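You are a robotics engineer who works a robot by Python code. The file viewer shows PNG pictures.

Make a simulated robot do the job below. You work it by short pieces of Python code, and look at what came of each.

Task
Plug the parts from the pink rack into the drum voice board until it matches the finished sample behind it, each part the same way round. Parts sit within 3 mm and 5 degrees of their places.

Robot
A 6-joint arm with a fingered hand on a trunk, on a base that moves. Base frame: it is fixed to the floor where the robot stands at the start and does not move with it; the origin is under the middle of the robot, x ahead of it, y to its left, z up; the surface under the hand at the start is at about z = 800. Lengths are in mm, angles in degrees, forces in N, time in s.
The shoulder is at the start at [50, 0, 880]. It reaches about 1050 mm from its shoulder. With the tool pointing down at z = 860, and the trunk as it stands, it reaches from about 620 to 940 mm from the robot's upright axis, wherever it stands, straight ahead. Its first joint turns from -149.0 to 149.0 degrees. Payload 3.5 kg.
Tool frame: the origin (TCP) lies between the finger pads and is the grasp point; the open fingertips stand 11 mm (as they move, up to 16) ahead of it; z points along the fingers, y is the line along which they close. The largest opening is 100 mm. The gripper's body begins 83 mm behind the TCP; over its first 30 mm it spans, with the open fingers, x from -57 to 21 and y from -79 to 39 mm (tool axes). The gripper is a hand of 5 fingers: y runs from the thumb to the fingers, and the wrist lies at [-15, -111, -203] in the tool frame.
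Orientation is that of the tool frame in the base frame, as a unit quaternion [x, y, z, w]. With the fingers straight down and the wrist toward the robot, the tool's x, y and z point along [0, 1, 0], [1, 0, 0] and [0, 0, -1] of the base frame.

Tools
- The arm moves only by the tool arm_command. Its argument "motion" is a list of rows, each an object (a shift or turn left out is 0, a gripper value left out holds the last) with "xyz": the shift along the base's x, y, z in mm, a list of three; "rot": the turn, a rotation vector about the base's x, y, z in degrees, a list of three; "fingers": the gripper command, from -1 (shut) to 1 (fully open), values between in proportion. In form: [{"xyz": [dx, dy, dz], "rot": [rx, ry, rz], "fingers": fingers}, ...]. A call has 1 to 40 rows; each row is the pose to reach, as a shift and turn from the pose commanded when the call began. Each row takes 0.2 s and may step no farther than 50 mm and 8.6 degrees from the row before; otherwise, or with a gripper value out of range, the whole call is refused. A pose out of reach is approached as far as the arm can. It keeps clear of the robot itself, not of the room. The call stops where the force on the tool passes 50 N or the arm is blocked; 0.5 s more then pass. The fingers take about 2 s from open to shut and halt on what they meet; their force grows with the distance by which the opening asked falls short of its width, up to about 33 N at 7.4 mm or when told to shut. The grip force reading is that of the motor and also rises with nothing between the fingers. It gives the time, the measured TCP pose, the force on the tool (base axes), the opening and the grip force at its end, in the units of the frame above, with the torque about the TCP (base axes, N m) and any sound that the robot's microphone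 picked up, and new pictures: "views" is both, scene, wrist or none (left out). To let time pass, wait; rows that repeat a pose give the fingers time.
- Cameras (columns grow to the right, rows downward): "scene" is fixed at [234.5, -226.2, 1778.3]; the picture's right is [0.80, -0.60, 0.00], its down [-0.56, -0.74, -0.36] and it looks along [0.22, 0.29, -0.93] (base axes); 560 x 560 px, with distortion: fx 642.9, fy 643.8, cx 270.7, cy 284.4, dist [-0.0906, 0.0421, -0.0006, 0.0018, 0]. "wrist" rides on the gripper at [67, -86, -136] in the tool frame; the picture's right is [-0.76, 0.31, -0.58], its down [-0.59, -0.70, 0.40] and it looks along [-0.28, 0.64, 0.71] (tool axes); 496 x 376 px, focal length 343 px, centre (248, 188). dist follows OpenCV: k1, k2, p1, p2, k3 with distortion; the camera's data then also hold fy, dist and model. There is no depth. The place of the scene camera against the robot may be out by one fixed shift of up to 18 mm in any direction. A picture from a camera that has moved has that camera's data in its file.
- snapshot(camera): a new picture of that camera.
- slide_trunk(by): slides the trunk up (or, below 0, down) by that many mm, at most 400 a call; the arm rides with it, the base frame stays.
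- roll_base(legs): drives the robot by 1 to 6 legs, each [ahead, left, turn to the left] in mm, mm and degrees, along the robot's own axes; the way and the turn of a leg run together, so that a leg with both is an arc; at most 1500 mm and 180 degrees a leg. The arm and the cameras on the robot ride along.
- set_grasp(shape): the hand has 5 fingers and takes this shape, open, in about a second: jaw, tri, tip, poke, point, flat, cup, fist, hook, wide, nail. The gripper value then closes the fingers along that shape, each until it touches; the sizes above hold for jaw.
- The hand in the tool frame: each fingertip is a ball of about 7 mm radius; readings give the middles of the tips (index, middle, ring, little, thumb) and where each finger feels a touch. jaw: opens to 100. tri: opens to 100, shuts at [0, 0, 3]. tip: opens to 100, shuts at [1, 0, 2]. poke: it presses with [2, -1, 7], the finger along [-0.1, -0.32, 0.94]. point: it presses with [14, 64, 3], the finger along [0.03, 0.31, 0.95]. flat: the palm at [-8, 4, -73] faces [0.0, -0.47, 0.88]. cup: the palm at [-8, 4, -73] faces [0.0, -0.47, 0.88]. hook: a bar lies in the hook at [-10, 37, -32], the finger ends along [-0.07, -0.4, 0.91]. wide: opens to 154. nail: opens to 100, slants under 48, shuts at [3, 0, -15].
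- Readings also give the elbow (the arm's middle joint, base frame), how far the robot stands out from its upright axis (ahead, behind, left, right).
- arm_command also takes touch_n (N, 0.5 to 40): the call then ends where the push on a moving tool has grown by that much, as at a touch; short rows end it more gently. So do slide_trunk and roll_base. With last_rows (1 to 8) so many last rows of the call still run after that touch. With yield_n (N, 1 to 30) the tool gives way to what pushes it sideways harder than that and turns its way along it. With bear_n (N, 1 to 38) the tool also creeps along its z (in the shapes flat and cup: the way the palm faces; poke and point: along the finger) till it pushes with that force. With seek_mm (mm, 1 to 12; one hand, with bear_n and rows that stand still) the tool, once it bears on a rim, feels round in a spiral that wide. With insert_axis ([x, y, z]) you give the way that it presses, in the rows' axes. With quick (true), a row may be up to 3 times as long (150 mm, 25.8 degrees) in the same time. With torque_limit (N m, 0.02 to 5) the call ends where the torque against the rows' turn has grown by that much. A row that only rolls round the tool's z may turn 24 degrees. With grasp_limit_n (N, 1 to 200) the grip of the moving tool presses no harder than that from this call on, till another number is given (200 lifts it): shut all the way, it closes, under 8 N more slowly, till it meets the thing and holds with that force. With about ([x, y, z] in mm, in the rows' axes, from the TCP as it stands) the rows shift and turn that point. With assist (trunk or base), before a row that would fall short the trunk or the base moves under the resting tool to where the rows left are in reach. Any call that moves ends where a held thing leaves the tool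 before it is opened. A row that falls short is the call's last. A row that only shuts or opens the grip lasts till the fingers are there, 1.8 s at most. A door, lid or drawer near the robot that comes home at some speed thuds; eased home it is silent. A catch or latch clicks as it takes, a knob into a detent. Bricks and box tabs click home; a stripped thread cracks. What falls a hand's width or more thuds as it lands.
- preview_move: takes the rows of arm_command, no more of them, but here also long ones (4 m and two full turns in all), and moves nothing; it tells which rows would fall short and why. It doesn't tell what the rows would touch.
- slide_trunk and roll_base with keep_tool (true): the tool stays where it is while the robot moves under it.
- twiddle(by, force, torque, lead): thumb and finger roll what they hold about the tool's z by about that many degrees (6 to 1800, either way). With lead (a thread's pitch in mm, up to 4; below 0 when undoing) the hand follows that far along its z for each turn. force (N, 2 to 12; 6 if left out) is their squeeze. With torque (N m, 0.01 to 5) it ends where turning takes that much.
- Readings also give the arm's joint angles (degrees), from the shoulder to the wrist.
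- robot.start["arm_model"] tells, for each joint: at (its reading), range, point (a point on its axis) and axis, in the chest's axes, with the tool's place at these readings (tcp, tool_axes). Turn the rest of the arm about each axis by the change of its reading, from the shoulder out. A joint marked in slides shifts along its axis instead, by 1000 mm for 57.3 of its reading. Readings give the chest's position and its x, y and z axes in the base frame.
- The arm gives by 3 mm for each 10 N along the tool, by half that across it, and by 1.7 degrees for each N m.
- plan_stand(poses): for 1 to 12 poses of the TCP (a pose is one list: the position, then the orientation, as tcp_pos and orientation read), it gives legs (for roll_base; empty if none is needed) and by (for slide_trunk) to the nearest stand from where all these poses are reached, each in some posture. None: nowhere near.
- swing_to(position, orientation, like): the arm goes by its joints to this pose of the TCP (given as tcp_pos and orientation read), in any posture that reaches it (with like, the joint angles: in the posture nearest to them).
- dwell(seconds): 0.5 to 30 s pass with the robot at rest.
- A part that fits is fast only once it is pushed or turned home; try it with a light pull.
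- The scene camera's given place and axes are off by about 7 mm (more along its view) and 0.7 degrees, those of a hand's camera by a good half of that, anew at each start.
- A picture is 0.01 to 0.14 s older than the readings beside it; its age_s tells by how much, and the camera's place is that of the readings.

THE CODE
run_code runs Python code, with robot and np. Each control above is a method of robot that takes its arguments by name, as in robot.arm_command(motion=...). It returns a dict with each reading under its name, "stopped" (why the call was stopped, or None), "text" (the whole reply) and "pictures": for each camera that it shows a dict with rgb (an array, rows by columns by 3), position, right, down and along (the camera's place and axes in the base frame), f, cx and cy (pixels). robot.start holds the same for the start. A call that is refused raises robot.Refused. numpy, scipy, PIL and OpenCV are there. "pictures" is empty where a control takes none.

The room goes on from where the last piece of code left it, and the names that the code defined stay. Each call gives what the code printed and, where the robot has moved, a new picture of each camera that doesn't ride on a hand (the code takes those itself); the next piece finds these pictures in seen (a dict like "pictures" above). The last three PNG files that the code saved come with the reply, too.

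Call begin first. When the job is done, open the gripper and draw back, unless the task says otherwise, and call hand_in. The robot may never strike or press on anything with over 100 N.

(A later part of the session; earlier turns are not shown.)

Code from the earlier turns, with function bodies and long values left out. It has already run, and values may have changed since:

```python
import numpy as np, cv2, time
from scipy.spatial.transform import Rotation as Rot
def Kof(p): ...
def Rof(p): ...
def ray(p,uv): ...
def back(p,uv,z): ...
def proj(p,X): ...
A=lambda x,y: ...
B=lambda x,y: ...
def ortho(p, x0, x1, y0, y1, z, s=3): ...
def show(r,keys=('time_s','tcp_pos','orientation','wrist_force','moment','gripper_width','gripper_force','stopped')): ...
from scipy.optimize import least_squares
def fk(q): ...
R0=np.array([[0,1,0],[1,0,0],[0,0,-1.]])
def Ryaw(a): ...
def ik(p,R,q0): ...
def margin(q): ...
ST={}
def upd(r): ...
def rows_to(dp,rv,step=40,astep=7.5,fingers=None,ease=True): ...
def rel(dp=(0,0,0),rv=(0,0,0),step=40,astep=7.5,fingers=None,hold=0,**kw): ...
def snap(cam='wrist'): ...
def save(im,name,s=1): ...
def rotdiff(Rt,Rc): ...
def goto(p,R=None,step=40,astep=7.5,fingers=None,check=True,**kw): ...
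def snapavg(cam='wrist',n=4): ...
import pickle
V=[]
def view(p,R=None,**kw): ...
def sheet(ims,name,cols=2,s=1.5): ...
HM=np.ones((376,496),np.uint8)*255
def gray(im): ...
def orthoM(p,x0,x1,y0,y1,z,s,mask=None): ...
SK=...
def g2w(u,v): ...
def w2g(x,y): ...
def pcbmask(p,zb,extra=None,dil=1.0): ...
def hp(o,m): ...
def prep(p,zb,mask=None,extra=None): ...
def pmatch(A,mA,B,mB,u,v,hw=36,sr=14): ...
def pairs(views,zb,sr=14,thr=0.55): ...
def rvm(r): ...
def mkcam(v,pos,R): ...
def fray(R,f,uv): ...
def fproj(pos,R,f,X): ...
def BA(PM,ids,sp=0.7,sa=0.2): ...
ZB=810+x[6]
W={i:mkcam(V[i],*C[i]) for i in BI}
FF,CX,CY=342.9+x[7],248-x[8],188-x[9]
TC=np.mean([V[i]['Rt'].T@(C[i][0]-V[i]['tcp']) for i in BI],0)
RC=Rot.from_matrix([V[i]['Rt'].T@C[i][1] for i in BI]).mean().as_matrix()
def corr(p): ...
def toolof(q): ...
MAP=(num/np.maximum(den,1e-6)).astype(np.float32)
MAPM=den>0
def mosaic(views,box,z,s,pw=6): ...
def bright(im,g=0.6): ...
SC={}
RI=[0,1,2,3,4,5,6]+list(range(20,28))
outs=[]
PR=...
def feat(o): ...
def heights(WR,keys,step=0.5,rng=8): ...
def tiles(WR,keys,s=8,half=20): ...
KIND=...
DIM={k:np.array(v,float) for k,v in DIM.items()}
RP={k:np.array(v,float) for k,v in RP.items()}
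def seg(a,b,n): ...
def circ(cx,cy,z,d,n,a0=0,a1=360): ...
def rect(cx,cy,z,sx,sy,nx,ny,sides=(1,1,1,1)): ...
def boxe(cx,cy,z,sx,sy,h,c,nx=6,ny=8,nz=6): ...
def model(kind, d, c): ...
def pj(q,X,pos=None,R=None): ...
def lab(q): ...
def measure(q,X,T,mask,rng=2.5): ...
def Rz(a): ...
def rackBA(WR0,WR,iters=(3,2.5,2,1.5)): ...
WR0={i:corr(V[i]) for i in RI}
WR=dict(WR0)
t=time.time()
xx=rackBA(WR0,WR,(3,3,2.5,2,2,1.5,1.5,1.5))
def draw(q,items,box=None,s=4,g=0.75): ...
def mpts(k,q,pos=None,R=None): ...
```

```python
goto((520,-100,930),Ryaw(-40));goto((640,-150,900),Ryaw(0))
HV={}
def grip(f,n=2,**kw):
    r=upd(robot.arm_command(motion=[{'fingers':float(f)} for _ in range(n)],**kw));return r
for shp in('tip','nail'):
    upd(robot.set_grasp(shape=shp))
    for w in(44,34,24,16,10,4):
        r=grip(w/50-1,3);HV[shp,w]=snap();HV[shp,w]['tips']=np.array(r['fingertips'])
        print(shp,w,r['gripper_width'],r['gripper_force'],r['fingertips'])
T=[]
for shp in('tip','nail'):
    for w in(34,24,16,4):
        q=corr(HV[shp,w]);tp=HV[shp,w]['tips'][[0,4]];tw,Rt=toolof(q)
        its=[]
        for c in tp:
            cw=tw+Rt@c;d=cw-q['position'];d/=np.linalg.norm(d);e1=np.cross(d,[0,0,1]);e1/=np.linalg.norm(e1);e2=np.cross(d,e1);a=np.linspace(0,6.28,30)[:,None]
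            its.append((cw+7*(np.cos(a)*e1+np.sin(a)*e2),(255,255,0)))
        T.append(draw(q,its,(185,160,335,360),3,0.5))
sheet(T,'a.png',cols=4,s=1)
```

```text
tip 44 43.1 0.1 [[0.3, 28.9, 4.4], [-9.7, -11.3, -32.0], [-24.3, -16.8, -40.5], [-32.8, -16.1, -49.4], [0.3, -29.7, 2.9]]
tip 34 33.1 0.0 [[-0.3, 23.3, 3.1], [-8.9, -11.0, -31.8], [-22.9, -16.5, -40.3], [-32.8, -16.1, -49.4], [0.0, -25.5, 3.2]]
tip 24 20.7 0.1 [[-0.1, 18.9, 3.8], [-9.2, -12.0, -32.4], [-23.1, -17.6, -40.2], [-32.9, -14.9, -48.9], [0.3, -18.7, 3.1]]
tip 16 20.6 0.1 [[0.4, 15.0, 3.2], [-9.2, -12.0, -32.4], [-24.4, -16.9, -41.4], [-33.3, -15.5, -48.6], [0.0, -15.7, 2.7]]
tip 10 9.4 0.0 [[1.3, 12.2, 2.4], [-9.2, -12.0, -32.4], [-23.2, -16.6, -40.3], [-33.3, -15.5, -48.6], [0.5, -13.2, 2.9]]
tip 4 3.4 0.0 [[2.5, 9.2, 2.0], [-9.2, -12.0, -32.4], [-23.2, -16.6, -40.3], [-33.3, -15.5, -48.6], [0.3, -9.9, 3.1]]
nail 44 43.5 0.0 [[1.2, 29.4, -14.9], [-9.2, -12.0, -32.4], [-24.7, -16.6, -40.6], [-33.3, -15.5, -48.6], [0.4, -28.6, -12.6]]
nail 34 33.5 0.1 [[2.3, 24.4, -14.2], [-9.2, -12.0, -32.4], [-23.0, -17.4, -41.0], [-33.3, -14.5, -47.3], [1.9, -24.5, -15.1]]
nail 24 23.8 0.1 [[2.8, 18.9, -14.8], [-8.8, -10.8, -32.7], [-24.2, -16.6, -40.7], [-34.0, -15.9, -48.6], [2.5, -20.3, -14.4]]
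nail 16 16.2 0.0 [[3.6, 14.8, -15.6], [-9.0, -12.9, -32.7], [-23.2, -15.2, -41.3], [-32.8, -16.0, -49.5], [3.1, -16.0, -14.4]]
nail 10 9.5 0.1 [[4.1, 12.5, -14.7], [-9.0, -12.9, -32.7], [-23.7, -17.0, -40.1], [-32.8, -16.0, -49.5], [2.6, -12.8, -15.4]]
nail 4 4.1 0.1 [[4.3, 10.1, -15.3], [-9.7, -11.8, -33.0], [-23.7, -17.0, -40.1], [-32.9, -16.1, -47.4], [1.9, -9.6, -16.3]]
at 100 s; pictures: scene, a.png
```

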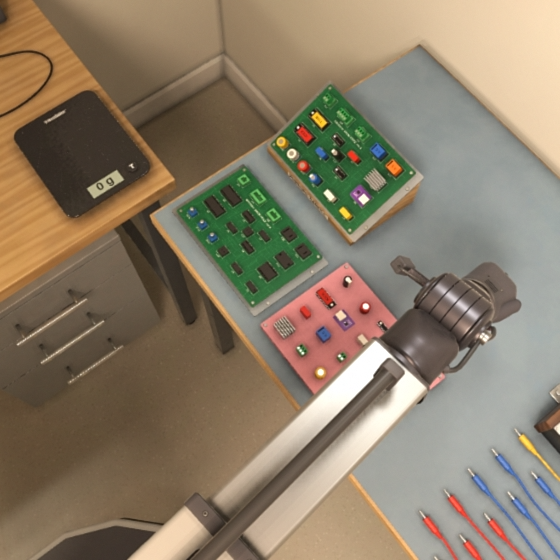

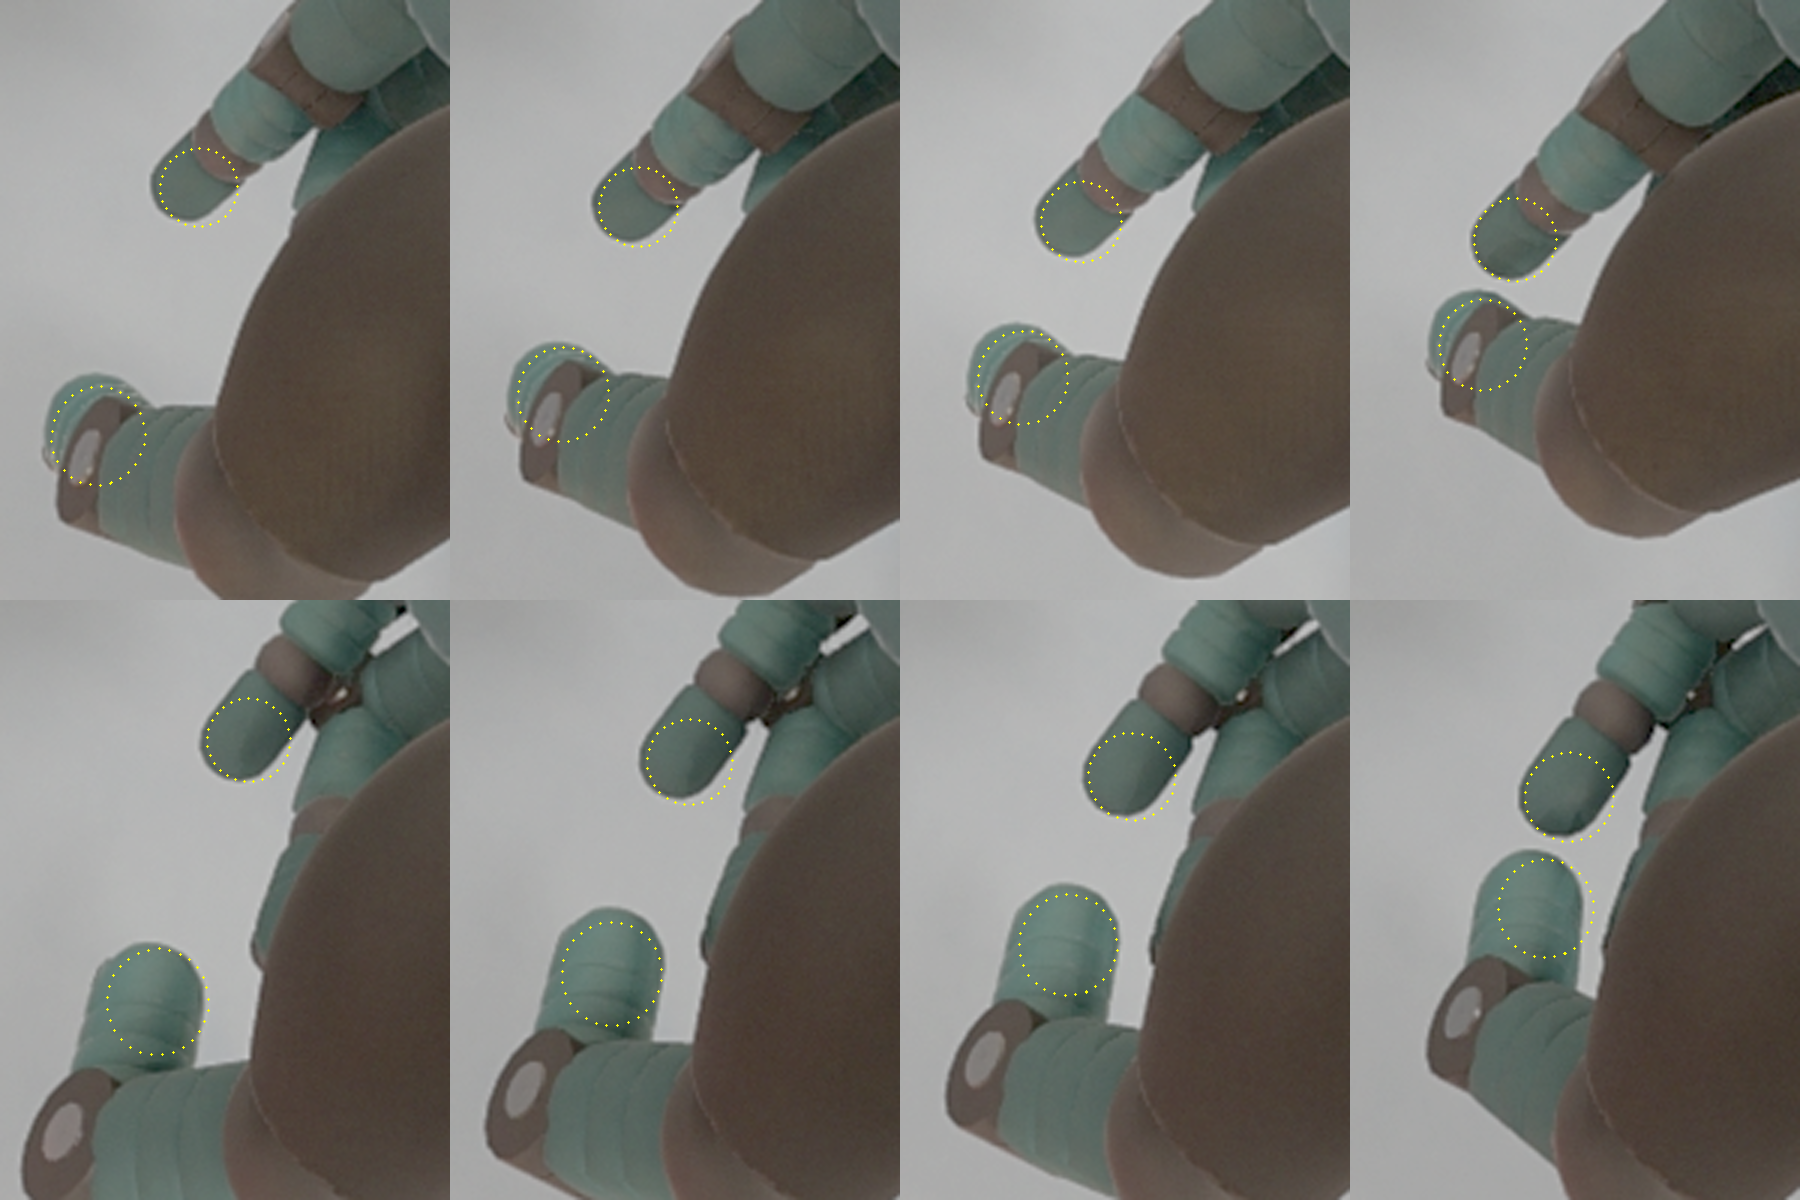

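```python
HM2=np.ones((376,496),np.uint8)*255
cv2.fillPoly(HM2,[np.array([(226,222),(238,196),(258,165),(316,118),(335,95),(365,95),(420,118),(496,140),(496,376),(230,376),(190,340),(190,295),(205,262)])],0)
ONRACK=set(RP);ONBOARD={}
def locate_edges(q0,objs,mask=HM2,sp=0.7,sa=0.07,rngs=(4,3,2,1.5,1.5),q=None):
    q=q or q0;R0_=Rof(q0);x=np.r_[q['position']-q0['position'],rotdiff(Rof(q),R0_)];lab(q0);sig=np.array([sp]*3+[sa]*3)
    for rng in rngs:
        q=mkcam(q0,q0['position']+x[:3],rvm(x[3:])@R0_)
        P=[mpts(k,q,*o) for k,o in objs.items() if ((o[0]-q['position'])@q['along'])>60]
        X=np.vstack([p[0] for p in P]);T=np.vstack([p[1] for p in P]);m,n,w=measure(q,X,T,mask,rng)
        f=lambda z:((pj(q,X,q0['position']+z[:3],rvm(z[3:])@R0_)-m)*n).sum(1)
        r=f(x);J=np.array([(f(x+1e-3*e)-r)/1e-3 for e in np.eye(6)]).T;ww=w/(1+(r/(0.3*rng))**2)/0.6**2
        H=J.T@(J*ww[:,None])+np.diag(1/sig**2);x=x-np.linalg.solve(H,J.T@(ww*r)+x/sig**2)
    q=mkcam(q0,q0['position']+x[:3],rvm(x[3:])@R0_);q['info']=dict(d=x.round(2),n=int((w>0).sum()),med=round(float(np.median(abs(r[w>0]))),2) if (w>0).any() else None,sd=np.sqrt(np.diag(np.linalg.inv(H)))[:3].round(2))
    return q
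def look(n=2):
    upd(robot.dwell(seconds=0.5));return corr(snapavg('wrist',n))
def loc_rack(q0=None,skip=(),**kw):
    q0=q0 or look()
    return locate_edges(q0,{k:(RP[k][:3],Rz(RP[k][3])) for k in ONRACK if k not in skip},**kw)
def tips_img(q,tips,mask=None):
    # fit the ball outlines; returns pixel centres and radii
    tw,Rt=toolof(q);out=[]
    for c,(a0,a1) in zip(tips,((60,215),(165,300))):
        u=pj(q,(tw+Rt@c)[None])[0]+[-2,-1];rad=7*FF/((tw+Rt@c-q['position'])@q['along'])*0.97;L=lab(q)
        a=np.radians(np.linspace(a0,a1,24));n=np.c_[np.cos(a),np.sin(a)];z=np.r_[u,rad]
        for rng in(4,3,2):
            s=np.arange(-rng,rng+.01,.25);P=(z[:2]+n[:,None]*(z[2]+s)[None,:,None]).astype(np.float32)
            pr=cv2.remap(L,P[...,0],P[...,1],cv2.INTER_CUBIC);g=np.linalg.norm(pr[:,4:]-pr[:,:-4],axis=2);m=z[:2]+n*(z[2]+s[2:-2][g.argmax(1)])[:,None]
            z=least_squares(lambda z:np.r_[np.linalg.norm(m-z[:2],axis=1)-z[2],3*(z[2]-rad)],z,loss='soft_l1',f_scale=0.3).x
        out.append(z)
    return np.array(out)
upd(robot.set_grasp(shape='tip'));grip(10/50-1,3)
goto((545,-114,850),Ryaw(0));
for z in(840,830):
    goto((545,-114,z),Ryaw(0));q=loc_rack();print(ST['p'],toolof(q)[0],q['info'])
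for d in[(0.5,0,0),(0,0.5,0),(0,0,-1),(-0.5,0,0),(0,-0.5,0),(0,0,-1)]:
    p0=toolof(q)[0];rel(d);q=loc_rack();print(d,toolof(q)[0]-p0,ST['p'],rotdiff(toolof(q)[1],R0))
save(draw(q,[(mpts(k,q)[0],(0,255,255)) for k in RP],(0,60,350,376),3),'a.png')
```

```text
[ 543.8 -113.9  839.6] [ 544.65 -114.62  839.41] {'d': array([ 0.75, -0.63,  0.09, -0.03, -0.  , -0.04]), 'n': 246, 'med': 0.21, 'sd': array([0.18, 0.19, 0.15])}
[ 547.1 -114.   830.1] [ 546.39 -114.06  829.69] {'d': array([-0.58, -0.18, -0.42, -0.02,  0.04, -0.02]), 'n': 247, 'med': 0.25, 'sd': array([0.17, 0.18, 0.14])}
(0.5, 0, 0) [ 0.02  0.   -0.01] [ 547.1 -114.   830.1] [ 0.02  0.28 -0.02]
(0, 0.5, 0) [-0.52  0.8  -0.98] [ 545.9 -113.6  829.5] [ 0.04  0.38 -0.04]
(0, 0, -1) [-0.18 -0.62 -0.17] [ 545.6 -114.3  828.4] [ 0.09  0.26 -0.01]
(-0.5, 0, 0) [ 0.01 -0.   -0.01] [ 545.6 -114.3  828.4] [ 0.09  0.26 -0.01]
(0, -0.5, 0) [-0.37 -0.83 -0.53] [ 545.3 -114.7  829. ] [ 0.02  0.37 -0.02]
(0, 0, -1) [ 0.06 -0.45 -1.21] [ 545.5 -115.3  826. ] [ 0.08  0.28 -0.03]
at 120 s; pictures: scene, a.png
```

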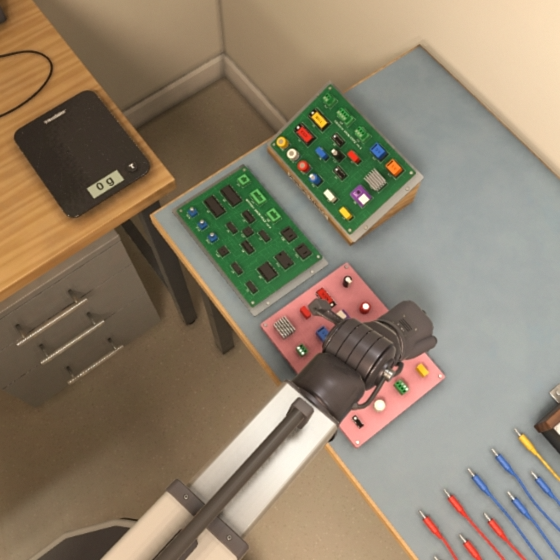

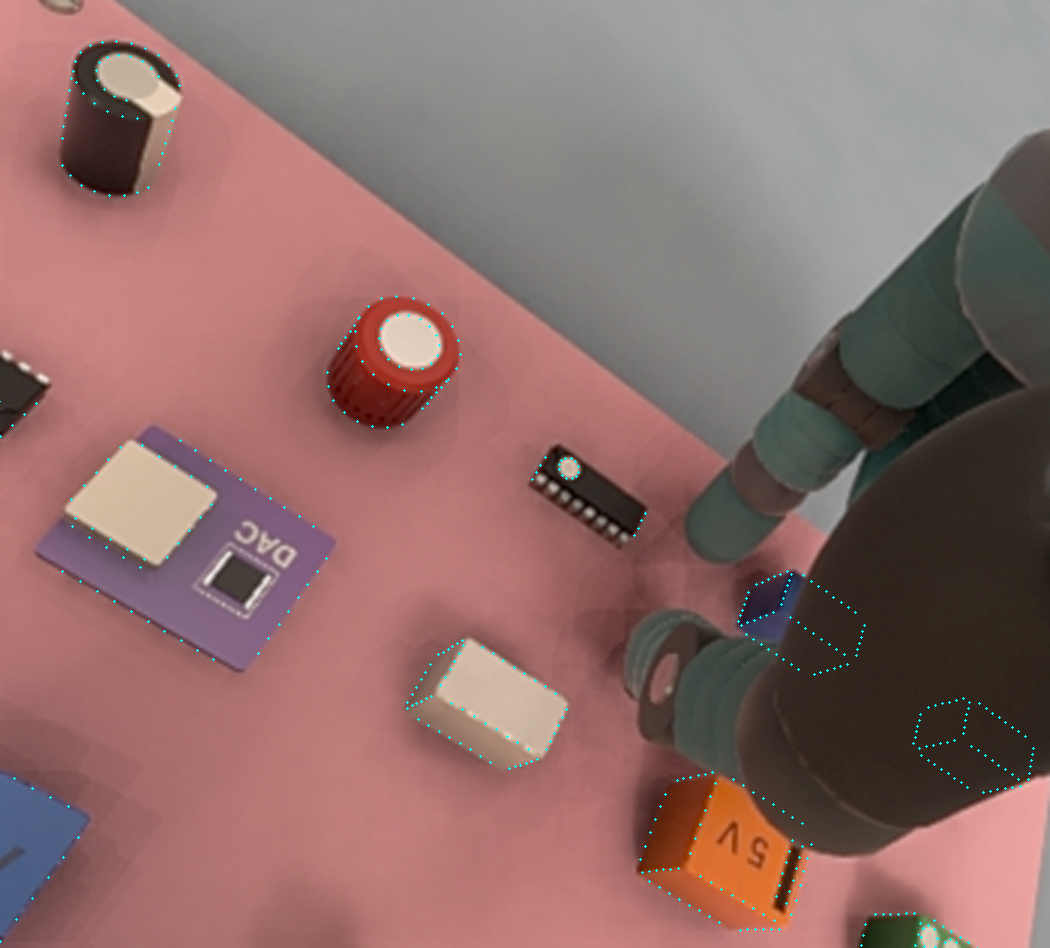

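```python
rel((0,0,14));q=loc_rack();p00=toolof(q)[0];cum=np.zeros(3)
seq=[(0,0,-1)]*5+[(0,0,1)]*3+[(0,0,-2)]*2+[(1,0,0)]*4+[(-1,0,0)]*4+[(0,1,0)]*4+[(0,-1,0)]*4+[(0,0,0)]*2
for d in seq:
    rel(d);cum+=d;q=loc_rack();p,Rt=toolof(q);print(d,'err',p-p00-cum,'read-vis',ST['p']-p,rotdiff(Rt,R0),ST['r']['joint angles'],ST['r']['trunk travel left (down, up)'][1])
```

```text
(0, 0, -1) err [-0.46  0.77 -0.12] read-vis [ 1.17 -0.7  -0.34] [ 0.05  0.25 -0.02] [-11.6, 77.5, 0.0, 7.8, -10.0, -41.8, 16.7] 37.0
(0, 0, -1) err [-0.07  1.01 -0.15] read-vis [ 1.48  0.37 -1.3 ] [ 0.01  0.32 -0.01] [-11.6, 77.4, 0.0, 7.8, -10.0, -41.7, 16.8] 37.0
(0, 0, -1) err [-0.07  1.01  0.86] read-vis [ 1.48  0.36 -1.31] [ 0.01  0.32 -0.01] [-11.6, 77.4, 0.0, 7.8, -10.0, -41.7, 16.8] 37.0
(0, 0, -1) err [-0.45  0.15  0.29] read-vis [ 0.76 -0.27  0.16] [ 0.06  0.4  -0.  ] [-11.5, 77.3, 0.0, 7.8, -10.0, -41.6, 16.7] 37.0
(0, 0, -1) err [-0.9   0.93  0.22] read-vis [ 0.22 -0.65  0.13] [0.11 0.31 0.01] [-11.6, 77.2, 0.0, 7.8, -10.1, -41.5, 16.8] 37.0
(0, 0, 1) err [-0.6   1.16  0.28] read-vis [ 0.02  0.02 -0.54] [0.05 0.27 0.01] [-11.6, 77.3, 0.0, 7.8, -10.1, -41.6, 16.8] 37.0
(0, 0, 1) err [-0.44  1.17  0.76] read-vis [ 0.25 -0.3  -0.01] [ 0.    0.22 -0.03] [-11.6, 77.4, 0.0, 7.8, -10.0, -41.7, 16.8] 37.0
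(0, 0, 1) err [-0.06  1.37  0.66] read-vis [0.67 1.11 0.49] [ 0.03  0.28 -0.01] [-11.6, 77.5, 0.0, 7.8, -10.0, -41.8, 16.8] 37.0
(0, 0, -2) err [-1.13  1.33  0.6 ] read-vis [-0.06  0.04 -0.35] [ 0.08  0.24 -0.01] [-11.6, 77.3, 0.0, 7.8, -10.1, -41.6, 16.9] 37.0
(0, 0, -2) err [-0.81  1.58  0.68] read-vis [ 0.33 -0.   -0.74] [ 0.    0.26 -0.04] [-11.6, 77.1, 0.0, 7.8, -10.1, -41.4, 16.9] 37.0
(1, 0, 0) err [-0.62  1.18  0.59] read-vis [0.84 1.   0.56] [ 0.03  0.31 -0.01] [-11.6, 77.1, 0.0, 7.9, -10.1, -41.4, 16.8] 37.0
(1, 0, 0) err [-0.94  1.58  0.49] read-vis [-0.24  0.79  0.85] [ 0.04  0.3  -0.02] [-11.6, 77.1, 0.0, 7.9, -10.1, -41.5, 16.9] 37.0
(1, 0, 0) err [-0.8   1.19  0.44] read-vis [ 2.21  0.29 -0.09] [ 0.04  0.31 -0.04] [-11.6, 77.2, 0.0, 8.0, -10.0, -41.5, 16.8] 37.0
(1, 0, 0) err [-0.6   0.79  1.43] read-vis [0.51 0.19 0.62] [0.06 0.35 0.  ] [-11.5, 77.3, 0.0, 8.0, -10.0, -41.6, 16.7] 37.0
(-1, 0, 0) err [-0.7   0.78  0.39] read-vis [-0.68 -0.01  1.15] [ 0.07  0.33 -0.04] [-11.5, 77.2, 0.0, 8.0, -10.0, -41.5, 16.7] 37.0
(-1, 0, 0) err [-0.09  1.59  1.26] read-vis [0.4  0.49 1.08] [0.12 0.31 0.02] [-11.6, 77.2, 0.0, 8.0, -10.1, -41.5, 16.8] 37.0
(-1, 0, 0) err [-0.21  1.64  1.38] read-vis [ 0.13  0.03 -1.03] [-0.03  0.26 -0.03] [-11.6, 77.2, 0.0, 7.9, -10.1, -41.5, 16.9] 37.0
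(-1, 0, 0) err [-0.25  1.62  1.25] read-vis [0.77 0.46 0.2 ] [ 0.09  0.28 -0.03] [-11.6, 77.2, 0.0, 7.9, -10.1, -41.5, 16.9] 37.0
(0, 1, 0) err [-0.71  1.43  1.29] read-vis [ 0.32 -0.35  0.56] [ 0.04  0.3  -0.02] [-11.7, 77.2, 0.0, 7.8, -10.2, -41.5, 17.0] 37.0
(0, 1, 0) err [-1.25  1.54  1.14] read-vis [-0.14 -0.26  0.21] [0.09 0.26 0.04] [-11.8, 77.2, 0.0, 7.8, -10.3, -41.5, 17.2] 37.0
(0, 1, 0) err [-0.36  1.56  1.19] read-vis [-0.12  1.62 -1.05] [ 0.02  0.34 -0.02] [-11.9, 77.2, 0.0, 7.9, -10.4, -41.6, 17.3] 37.0
(0, 1, 0) err [-0.86  1.34  1.13] read-vis [ 0.78 -0.57  0.02] [ 0.02  0.27 -0.05] [-12.0, 77.2, 0.0, 7.9, -10.4, -41.6, 17.4] 37.0
(0, -1, 0) err [-0.34  1.13  1.16] read-vis [-0.35  0.54 -0.12] [ 0.    0.3  -0.05] [-11.9, 77.2, 0.0, 7.9, -10.3, -41.5, 17.3] 37.0
(0, -1, 0) err [-0.57  1.52  1.05] read-vis [0.29 0.35 0.4 ] [ 0.07  0.28 -0.02] [-11.8, 77.2, 0.0, 7.9, -10.3, -41.5, 17.2] 37.0
(0, -1, 0) err [-0.84  1.92  1.01] read-vis [ 0.76 -0.24  0.73] [ 0.11  0.32 -0.04] [-11.8, 77.2, 0.0, 7.8, -10.2, -41.5, 17.1] 37.0
(0, -1, 0) err [-0.83  1.79  0.98] read-vis [0.24 0.68 0.57] [ 0.05  0.32 -0.01] [-11.7, 77.2, 0.0, 7.8, -10.1, -41.5, 17.0] 37.0
(0, 0, 0) err [-0.8   1.8   0.96] read-vis [0.22 0.67 0.58] [ 0.05  0.32 -0.  ] [-11.7, 77.2, 0.0, 7.8, -10.1, -41.5, 17.0] 37.0
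(0, 0, 0) err [-0.83  1.8   0.96] read-vis [0.24 0.68 0.59] [ 0.05  0.32 -0.01] [-11.7, 77.2, 0.0, 7.8, -10.1, -41.5, 17.0] 37.0
at 171 s; pictures: scene
```

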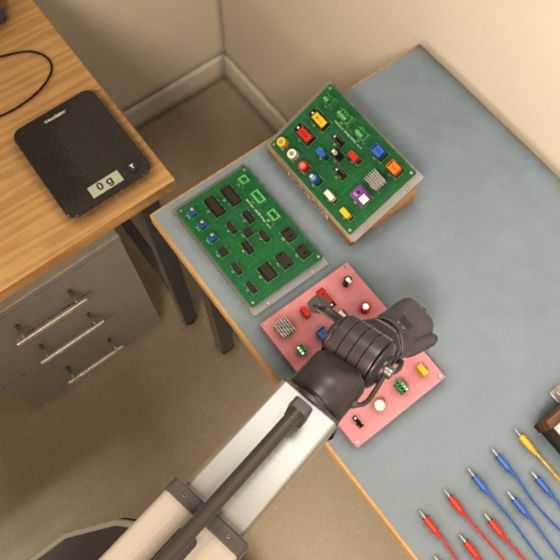

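```python
def force(t=0.6):
    r=upd(robot.dwell(seconds=t));return np.array(r['wrist_force'])
goto((545,-114,826),Ryaw(0));F0=force(1);print(F0)
for i in range(12):
    r=rel((0,0,-1));F=force(1)-F0;q=loc_rack();tw,Rt=toolof(q);tp=np.array(ST['r']['fingertips'])[[0,4]]
    print(tw,F,ST['r']['moment'],tp.ravel(),tips_img(q,tp).ravel(),[k for k in ST['r'] if 'touch' in k])
    if F[2]>3: break
print(ST['r']['text'])
save(draw(q,[],(150,130,350,376),4,0.6),'a.png')
rel((0,0,10));
```

```text
[ 0.   0.5 -0.4]
[ 544.45 -114.89  824.4 ] [0.  0.1 1.9] [-0.01, 0.02, 0.0] [  1.2  12.8   2.3  -0.1 -13.2   3.1] [240.54 234.72  13.04 222.77 277.05  14.55] ['touch']
[ 544.25 -115.68  823.96] [ 0.6 -0.2  2.5] [-0.01, 0.01, 0.01] [  1.2  12.8   2.3   0.3 -12.1   3. ] [240.55 234.72  13.04 223.48 276.1   14.38] ['touch']
[ 544.43 -115.46  824.17] [ 0.2 -1.1  5.2] [0.01, 0.06, 0.02] [  1.2  12.8   2.3   0.3 -12.1   3. ] [240.57 234.8   13.04 223.15 276.76  14.35] ['touch']
time_s: 183.1
tcp_pos: [545.7, -115.6, 824.8]
orientation: [0.707, 0.708, -0.002, -0.003]
wrist_force: [0.2, 0.4, 4.8]
mean force: [-0.03, -0.77, 4.95]
moment: [0.01, 0.06, 0.02]
gripper_width: 20.3
gripper_force: 0.1
shape: tip
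fingertips: [[1.2, 12.8, 2.3], [-9.2, -12.5, -32.5], [-23.9, -17.1, -39.6], [-32.9, -16.1, -47.4], [0.3, -12.1, 3.0]]
touch: [-, -, -, -, [4.1, -15.1, 12.5]]
joint angles: [-11.5, 76.1, 0.0, 8.0, -10.1, -40.5, 16.9]
elbow: [340.4, -149.9, 1049.6]
trunk travel left (down, up): [-673.0, 37.0]
robot x, y, heading: [-204.2, -249.7, -0.2]
stands out: [790.0, 310.0, 310.0, 310.0]
chest position: [-204.2, -246.8, 1176.7]
chest axes: [[1.0, -0.003, 0.0009], [0.003, 1.0, -0.0008], [-0.0009, 0.0008, 1.0]]
at 185 s; pictures: scene, a.png
```

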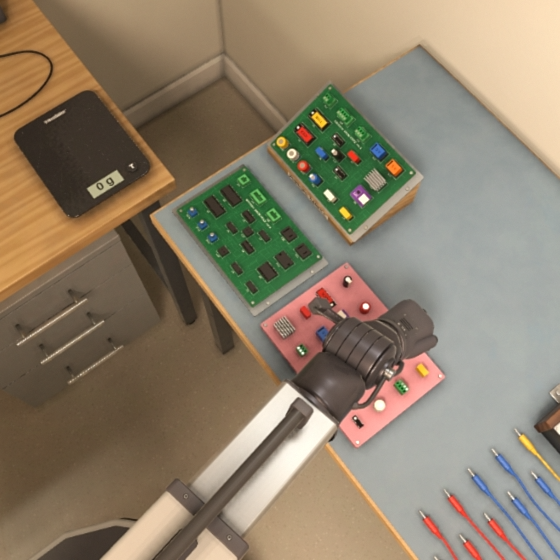

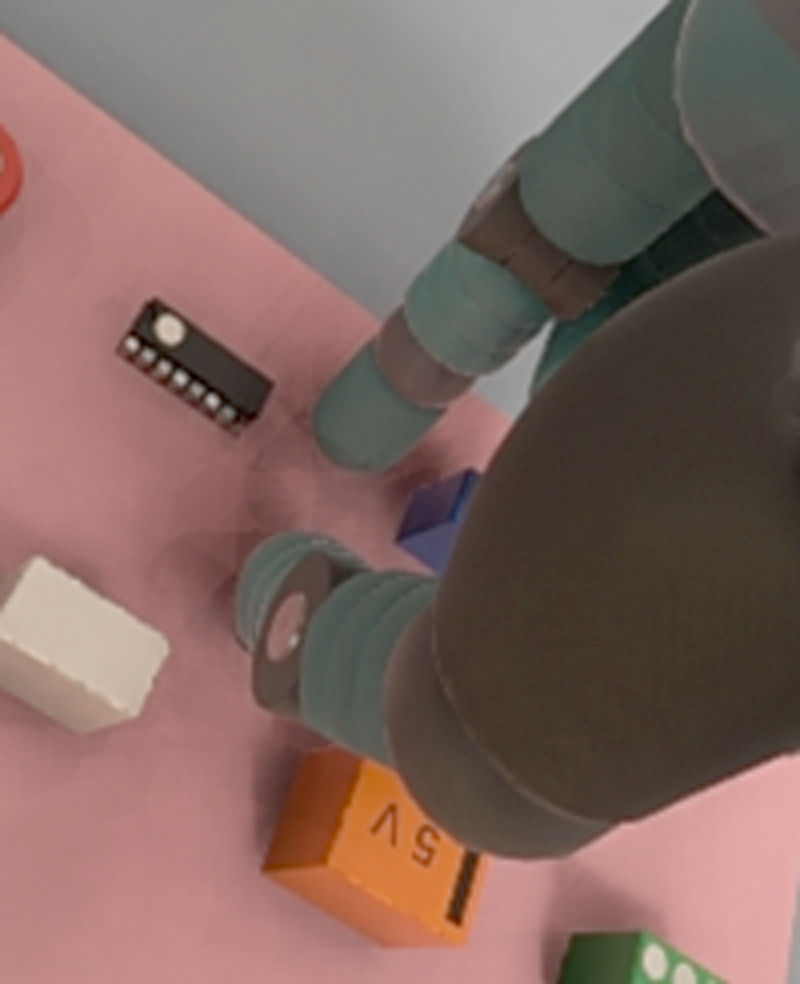

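```python
res=[]
for key,hv in HV.items():
    q=corr(hv);tp=hv['tips'][[0,4]];z=tips_img(q,tp);o=[]
    for c,u in zip(tp,z):
        d=RC@np.array([(u[0]-CX)/FF,(u[1]-CY)/FF,1]);P=TC+d*(c[2]+0.9-TC[2])/d[2];o.append(P-c)
    print(key,o,z[:,2]);res.append(o)
res=np.array(res);print(res.mean(0),np.median(res,0))
```

```text
('tip', 44) [array([0.56, 0.39, 0.9 ]), array([0.98, 0.62, 0.9 ])] [12.18 16.25]
('tip', 34) [array([ 1.92, -0.31,  0.9 ]), array([1.28, 1.97, 0.9 ])] [12.44 15.47]
('tip', 24) [array([ 1.41, -0.02,  0.9 ]), array([1.15, 0.47, 0.9 ])] [12.63 15.43]
('tip', 16) [array([ 1.34, -0.07,  0.9 ]), array([1.44, 0.83, 0.9 ])] [12.79 15.16]
('tip', 10) [array([1.05, 0.06, 0.9 ]), array([0.91, 1.02, 0.9 ])] [12.96 14.99]
('tip', 4) [array([ 0.4, -0.1,  0.9]), array([1.64, 1.06, 0.9 ])] [13.21 14.88]
('nail', 44) [array([ 1.79, -0.89,  0.9 ]), array([1.62, 0.34, 0.9 ])] [13.05 19.48]
('nail', 34) [array([ 1.1 , -0.69,  0.9 ]), array([ 1.31, -0.29,  0.9 ])] [13.27 19.02]
('nail', 24) [array([ 1.57, -0.08,  0.9 ]), array([0.5 , 1.41, 0.9 ])] [13.49 18.75]
('nail', 16) [array([ 1.  , -0.08,  0.9 ]), array([0.32, 0.82, 0.9 ])] [13.84 18.63]
('nail', 10) [array([ 0.66, -0.25,  0.9 ]), array([1.17, 0.24, 0.9 ])] [14.   18.27]
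('nail', 4) [array([1.05, 0.02, 0.9 ]), array([2.5 , 0.06, 0.9 ])] [14.13 16.83]
[[ 1.15 -0.17  0.9 ]
 [ 1.24  0.71  0.9 ]] [[ 1.08 -0.08  0.9 ]
 [ 1.22  0.72  0.9 ]]
at 185 s; pictures: none, as the robot has not moved
```

```python
TC=TC-np.array([1.15,0.2,0.9])
SH={k:(7.2 if k[0]=='J' else 4.8) for k in SK}
def extras():
    ex={}
    for k in ONBOARD:
        d=DIM[KIND[k]];sx,sy=(d[0],d[0]) if KIND[k] in('el','kn') else d[:2]
        ex[k]=(max(sx,SK[k][2])+1,max(sy,SK[k][3])+1,(8 if k[0] in 'RJ' else 5)+d[2]+(4 if k=='M5' else 1))
    return ex
def loc_board(q0=None,mask=None,sp=0.8,sa=0.07,q=None):
    q0=q0 or look();mask=HM2 if mask is None else mask;R0_=Rof(q0);sig=np.array([sp]*3+[sa]*3);q=q or q0
    x=np.r_[q['position']-q0['position'],rotdiff(Rof(q),R0_)]
    for sr in(12,5):
        h,m=prep(q,ZB,mask,extras());Xs=[];Us=[];Ws=[]
        for v in range(30,451,30):
            for u in range(30,691,30):
                if m[v-30:v+30,u-30:u+30].mean()<0.3: continue
                r=pmatch(h,m,MAP,MAPM,u,v,hw=30,sr=sr)
                if r is None or r[4]<0.5: continue
                Us.append(pj(q,np.r_[g2w(r[0],r[1]),ZB][None])[0]);Xs.append(np.r_[g2w(r[0]+r[2],r[1]+r[3]),ZB])
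        if len(Xs)<4: q=dict(q);q['info']=dict(n=len(Xs),bad=True);print('BOARD LOCATE FAILED');return q
        Xs=np.array(Xs);Us=np.array(Us)
        def f(z):
            r=(pj(q,Xs,q0['position']+z[:3],rvm(z[3:])@R0_)-Us).ravel()/0.3
            return np.r_[np.sign(r)*np.sqrt(np.log1p(r*r)),z/sig]
        x=least_squares(lambda z:np.r_[(pj(q,Xs,q0['position']+z[:3],rvm(z[3:])@R0_)-Us).ravel()/0.5,z/sig*0.5],x,loss='soft_l1').x
        s=least_squares(f,x);x=s.x;q=mkcam(q0,q0['position']+x[:3],rvm(x[3:])@R0_)
    q['info']=dict(d=x.round(2),n=len(Xs),med=round(float(np.median(abs(pj(q,Xs)-Us))),2));return q
for i in(9,10,12):
    t=time.time();q=loc_board(corr(V[i]));print(q['position']-W[i]['position'],q['info'],time.time()-t)
YAW=-0.37
def servo(target,R,loc,tol=0.4,n=5,ref=None,ztol=None,verbose=False):
    # target for the TCP (or for tool point ref), by the camera
    ref=np.zeros(3) if ref is None else ref
    for i in range(n+1):
        q=loc();tw,Rt=toolof(q);rv=rotdiff(R,Rt)
        if np.linalg.norm(rv)<0.25: rv=np.zeros(3)
        e=np.array(target)-(tw+rvm(rv)@Rt@ref);e0=np.array(target)-(tw+Rt@ref)
        if verbose: print('servo',e0,rv,q['info'])
        if (np.linalg.norm(e0[:2])<tol and abs(e0[2])<(ztol or 2*tol) and not rv.any()) or i==n: break
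        rel(e,rv,step=15)
    q['err']=-e0;return q
def wopen(w,n=3,**kw): return grip(w/50-1,n,**kw)
def tips(): return np.array(ST['r']['fingertips'])[[0,4]]
k='C8';goto((513,-92,848),Ryaw(0));wopen(20)
GZ=RP[k][2]-5+3
q=servo(np.r_[RP[k][:2]+[0,-0.5],RP[k][2]+18],Ryaw(YAW),loc_rack,verbose=True)
F0=force()
rel((0,0,GZ-toolof(q)[0][2]),step=5,touch_n=3)
q=servo(np.r_[RP[k][:2]+[0,-0.5],GZ],Ryaw(YAW),loc_rack,verbose=True)
print(force()-F0,tips())
save(draw(q,[(mpts(k,q)[0],(0,255,255))],(150,170,330,340),5,0.6),'a.png')
```

```text
[-0.11  0.4  -0.13] {'d': array([ 0.2 ,  0.46, -0.55,  0.02,  0.  , -0.  ]), 'n': 78, 'med': 0.06} 2.2256388664245605
[ 0.14  0.02 -0.19] {'d': array([-0.16,  0.58, -0.27, -0.01, -0.02,  0.03]), 'n': 76, 'med': 0.06} 1.771958351135254
[-0.19 -0.12 -0.21] {'d': array([-0.2 ,  0.37, -0.26, -0.03,  0.02,  0.06]), 'n': 120, 'med': 0.06} 2.9824280738830566
servo [ 1.01 -0.45 -4.27] [-0.15  0.45 -0.42] {'d': array([ 0.05,  0.56, -0.01,  0.05, -0.03, -0.04]), 'n': 389, 'med': 0.21, 'sd': array([0.17, 0.19, 0.14])}
servo [ 0.12 -0.03 -0.24] [-0.02 -0.24  0.12] {'d': array([-0.34,  0.51, -0.2 ,  0.02, -0.03,  0.02]), 'n': 383, 'med': 0.23, 'sd': array([0.17, 0.18, 0.14])}
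servo [ 0.12 -0.02 -0.24] [-0.02 -0.25  0.11] {'d': array([-0.34,  0.56, -0.2 ,  0.02, -0.03,  0.02]), 'n': 384, 'med': 0.23, 'sd': array([0.17, 0.18, 0.14])}
servo [-0.31 -0.34 -0.33] [-0.02  0.51  0.1 ] {'d': array([ 0.13,  0.74, -0.72,  0.05, -0.03, -0.03]), 'n': 381, 'med': 0.24, 'sd': array([0.16, 0.18, 0.14])}
servo [-0.45 -0.5  -0.23] [ 0.11 -0.09 -0.44] {'d': array([-0.43,  0.84, -0.47,  0.06, -0.01, -0.08]), 'n': 387, 'med': 0.25, 'sd': array([0.16, 0.18, 0.14])}
servo [0.54 0.38 0.93] [0. 0. 0.] {'d': array([-0.7 ,  0.07, -0.36,  0.01,  0.  , -0.02]), 'n': 376, 'med': 0.2, 'sd': array([0.16, 0.18, 0.14])}
STOPPED stopped in row 4: the force on the tool changed by as much as was asked; the commanded pose now lies on the row's line, as far along as the tool got
servo [ 0.41  0.75 -0.87] [ 0.19 -0.21  0.11] {'d': array([-0.05,  0.53,  0.15,  0.01, -0.03,  0.04]), 'n': 330, 'med': 0.22, 'sd': array([0.15, 0.16, 0.14])}
servo [-0.08 -0.09 -0.86] [0. 0. 0.] {'d': array([-0.3 ,  0.01, -0.09,  0.01, -0.02, -0.03]), 'n': 324, 'med': 0.2, 'sd': array([0.14, 0.16, 0.14])}
servo [ 0.27 -0.3  -0.94] [0. 0. 0.] {'d': array([-0.3 , -0.21, -0.63, -0.01, -0.01, -0.04]), 'n': 319, 'med': 0.23, 'sd': array([0.14, 0.16, 0.14])}
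servo [ 0.15 -0.14 -1.04] [0. 0. 0.] {'d': array([-0.32, -0.22, -0.45, -0.  , -0.01, -0.04]), 'n': 321, 'med': 0.23, 'sd': array([0.14, 0.16, 0.14])}
servo [ 0.18 -0.08 -0.64] [0. 0. 0.] {'d': array([-0.25, -0.24, -0.48,  0.  , -0.01, -0.02]), 'n': 323, 'med': 0.23, 'sd': array([0.14, 0.16, 0.14])}
[-1.6 -0.8  9.1] [[ -0.5  16.9   3.9]
 [ -0.4 -16.8   2.8]]
at 201 s; pictures: scene, a.png
```

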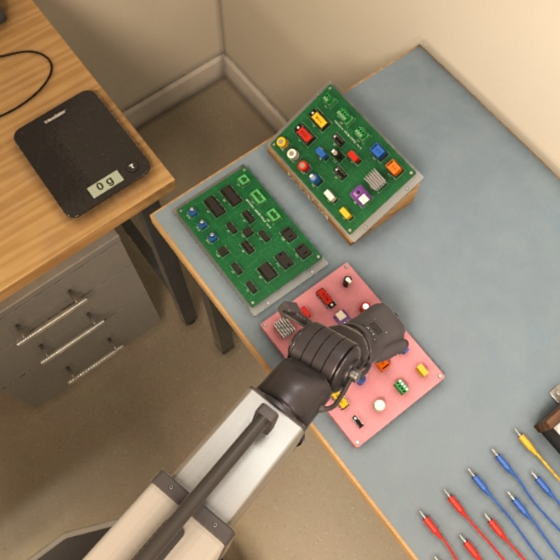

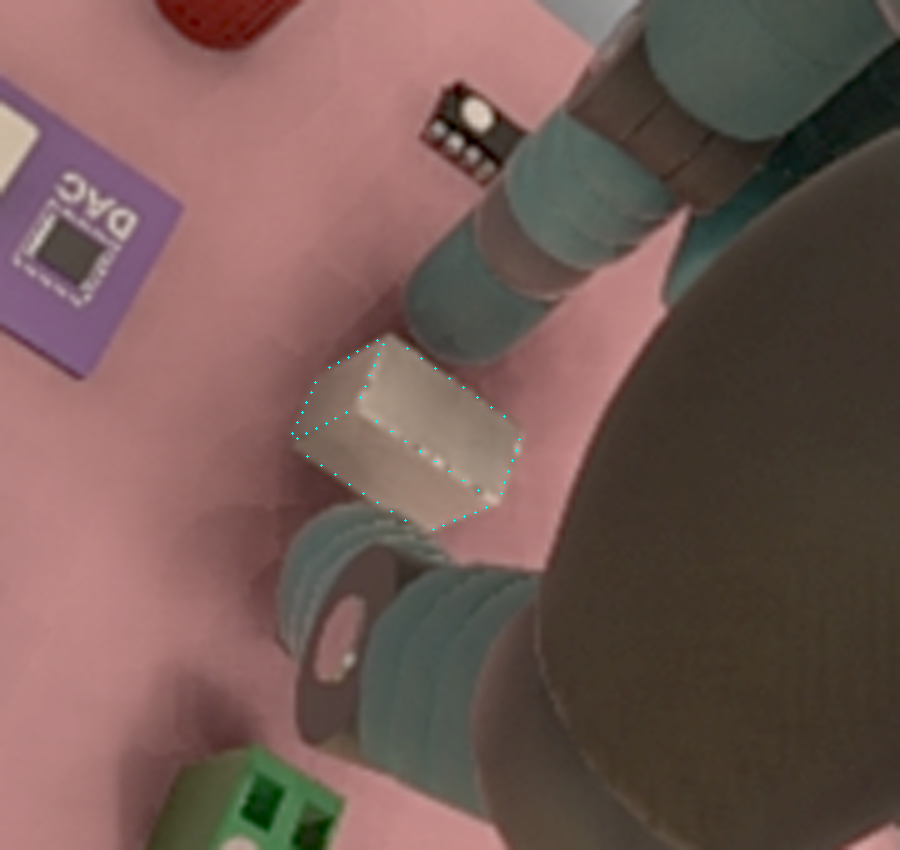

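```python
def servo(target,R,loc,tol=0.4,n=5,ref=None,ztol=None,verbose=False,atol=0.55,gain=1.0):
    ref=np.zeros(3) if ref is None else ref
    for i in range(n+1):
        q=loc();tw,Rt=toolof(q);rv=rotdiff(R,Rt);rv0=rv.copy()
        if np.linalg.norm(rv)<atol: rv=np.zeros(3)
        elif np.linalg.norm(rv)<1.5: rv=rv*0.75
        e=np.array(target)-(tw+rvm(rv)@Rt@ref);e0=np.array(target)-(tw+Rt@ref)
        if verbose: print('servo',e0,rv0,q['info'].get('n'),q['info'].get('med'))
        if (np.linalg.norm(e0[:2])<tol and abs(e0[2])<(ztol or 2*tol) and not rv.any()) or i==n: break
        if np.linalg.norm(e)<1.5: e=e*min(gain,0.8)
        rel(e,rv,step=15)
    q['err']=-e0;return q
rel((0,0,4))
q=servo(np.r_[RP[k][:2]+[0,-0.3],824.2],Ryaw(YAW),loc_rack,verbose=True,ztol=0.5)
print(force()-F0);Q0=q
r=grip(-1,2,grasp_limit_n=10);print(r['text'])
r=grip(-1,5);print(r['gripper_width'],r['gripper_force'],tips(),r['touch'],force()-F0)
q=loc_rack(skip=[k]);print(toolof(q)[0]);Q1=q
save(draw(q,[(mpts(k,q)[0],(0,255,255))],(150,170,330,340),5,0.6),'a.png')
```

```text
servo [0.08 0.54 0.39] [-0.14  0.2   0.08] 328 0.23
servo [-0.51  0.12  0.32] [-0.13  0.21  0.1 ] 329 0.22
servo [-0.25  0.7  -0.62] [-0.22  0.18  0.09] 337 0.22
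servo [-0.15 -0.47 -0.15] [-0.23  0.16  0.06] 321 0.23
servo [-0.16 -0.46 -0.12] [-0.24  0.16  0.06] 321 0.23
servo [0.25 0.08 0.54] [-0.17  0.22  0.08] 328 0.22
[ 0.7 -0.3 -1.1]
time_s: 209.0
tcp_pos: [512.6, -92.9, 825.8]
orientation: [0.711, 0.704, 0.001, -0.002]
wrist_force: [-1.8, -0.5, 0.5]
mean force: [-0.5, 0.0, 0.74]
moment: [-0.03, 0.01, -0.03]
gripper_width: 4.3
gripper_force: 10.5
shape: tip
fingertips: [[1.2, 12.2, 2.9], [-8.2, -12.8, -34.0], [-23.5, -18.5, -43.4], [-32.2, -16.7, -52.0], [0.0, -8.0, 3.7]]
touch: [[1.3, 7.1, -0.8], -, -, -, [1.5, -2.3, 3.8]]
joint angles: [-14.4, 75.4, 0.0, 6.4, -13.5, -40.0, 22.4]
elbow: [310.2, -132.0, 1051.7]
joints allow a turn about the tool's z of: [150.0, -180.0]
trunk travel left (down, up): [-671.0, 39.0]
robot x, y, heading: [-204.2, -249.7, -0.2]
stands out: [757.0, 310.0, 310.0, 310.0]
chest position: [-204.3, -248.1, 1176.0]
chest axes: [[1.0, -0.003, 0.0008], [0.003, 1.0, -0.001], [-0.0008, 0.001, 1.0]]
1.4 10.4 [[ 1.1 10.4  3. ]
 [ 0.7 -7.6  3.9]] [[1.0, 7.6, 1.7], None, None, None, [0.2, -3.6, 4.5]] [-2.1 -0.3  0.3]
[512.12 -91.85 824.26]
at 212 s; pictures: scene, a.png
```

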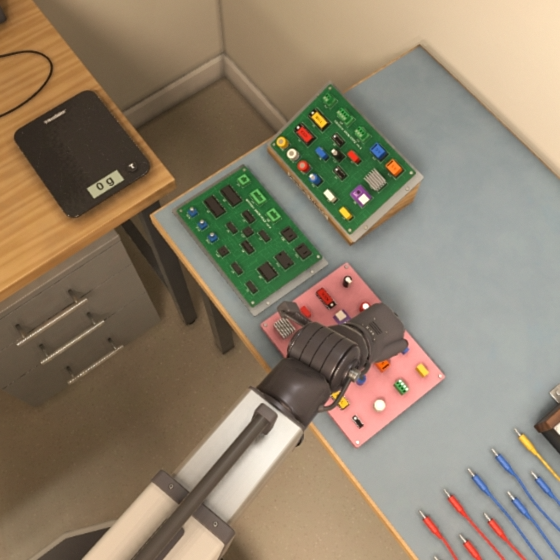

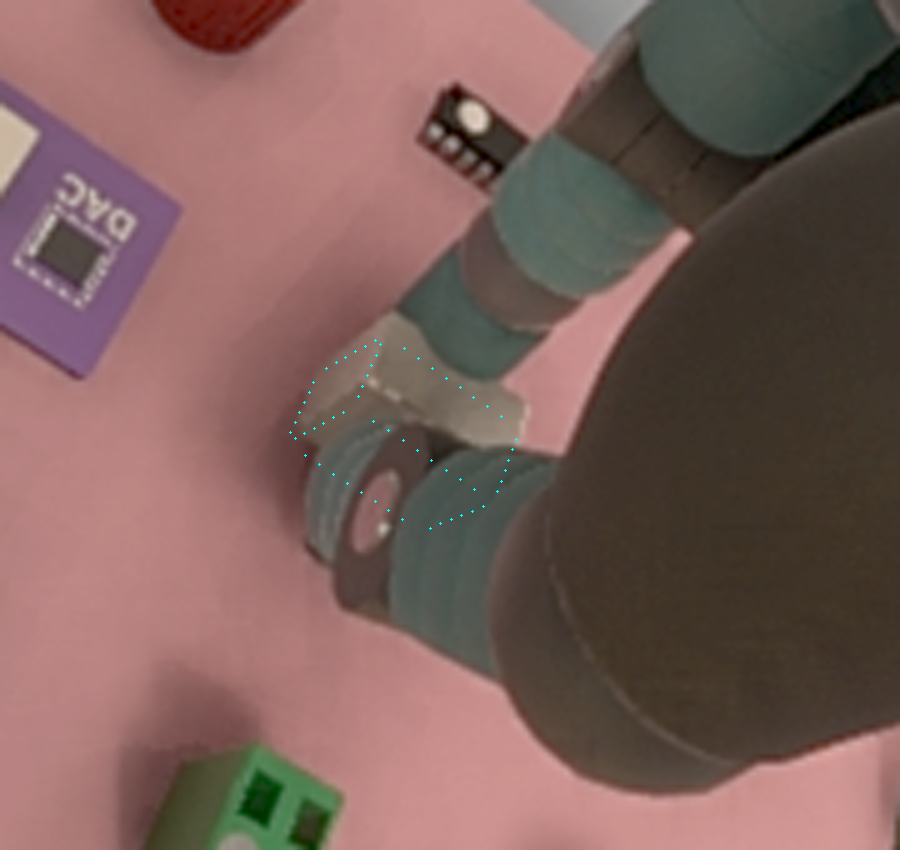

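```python
for d in(2,2,3,8,15):
    r=rel((0,0,d),step=4);print(d,force()-F0,r['gripper_width'],r['gripper_force'],tips().ravel())
q=loc_rack(skip=[k]);Q2=q
def inhand_from(q,k):
    tw,Rt=toolof(q);return Rt.T@(RP[k][:3]-tw),Rt.T@Rz(RP[k][3])
def held_world(q,H):
    tw,Rt=toolof(q);return tw+Rt@H[0],Rt@H[1]
H0=inhand_from(Q0,k);print(H0)
save(draw(q,[(mpts(k,q,*held_world(q,H0))[0],(0,255,255))],(150,170,330,340),5,0.6),'a.png')
```

```text
2 [-1.7  0.1 -0.4] 1.4 9.8 [ 1.1 10.4  3.   0.9 -7.4  4.4]
2 [-0.5  0.5 -1.4] 1.5 10.2 [ 1.1 10.4  3.   0.9 -7.4  4.4]
3 [ 0.  -0.1 -1. ] 1.5 10.1 [ 1.1 10.4  3.   0.9 -7.4  4.4]
8 [ 0.5  0.4 -1. ] 1.5 10.5 [ 1.1 10.4  3.   0.9 -7.4  4.4]
15 [-0.2  0.4  0.4] 1.5 9.9 [ 1.1 10.4  3.   0.9 -7.4  4.4]
(array([ 0.38,  0.25, -0.67]), array([[ 0.,  1.,  0.],
       [ 1., -0.,  0.],
       [ 0.,  0., -1.]]))
at 219 s; pictures: scene, a.png
```

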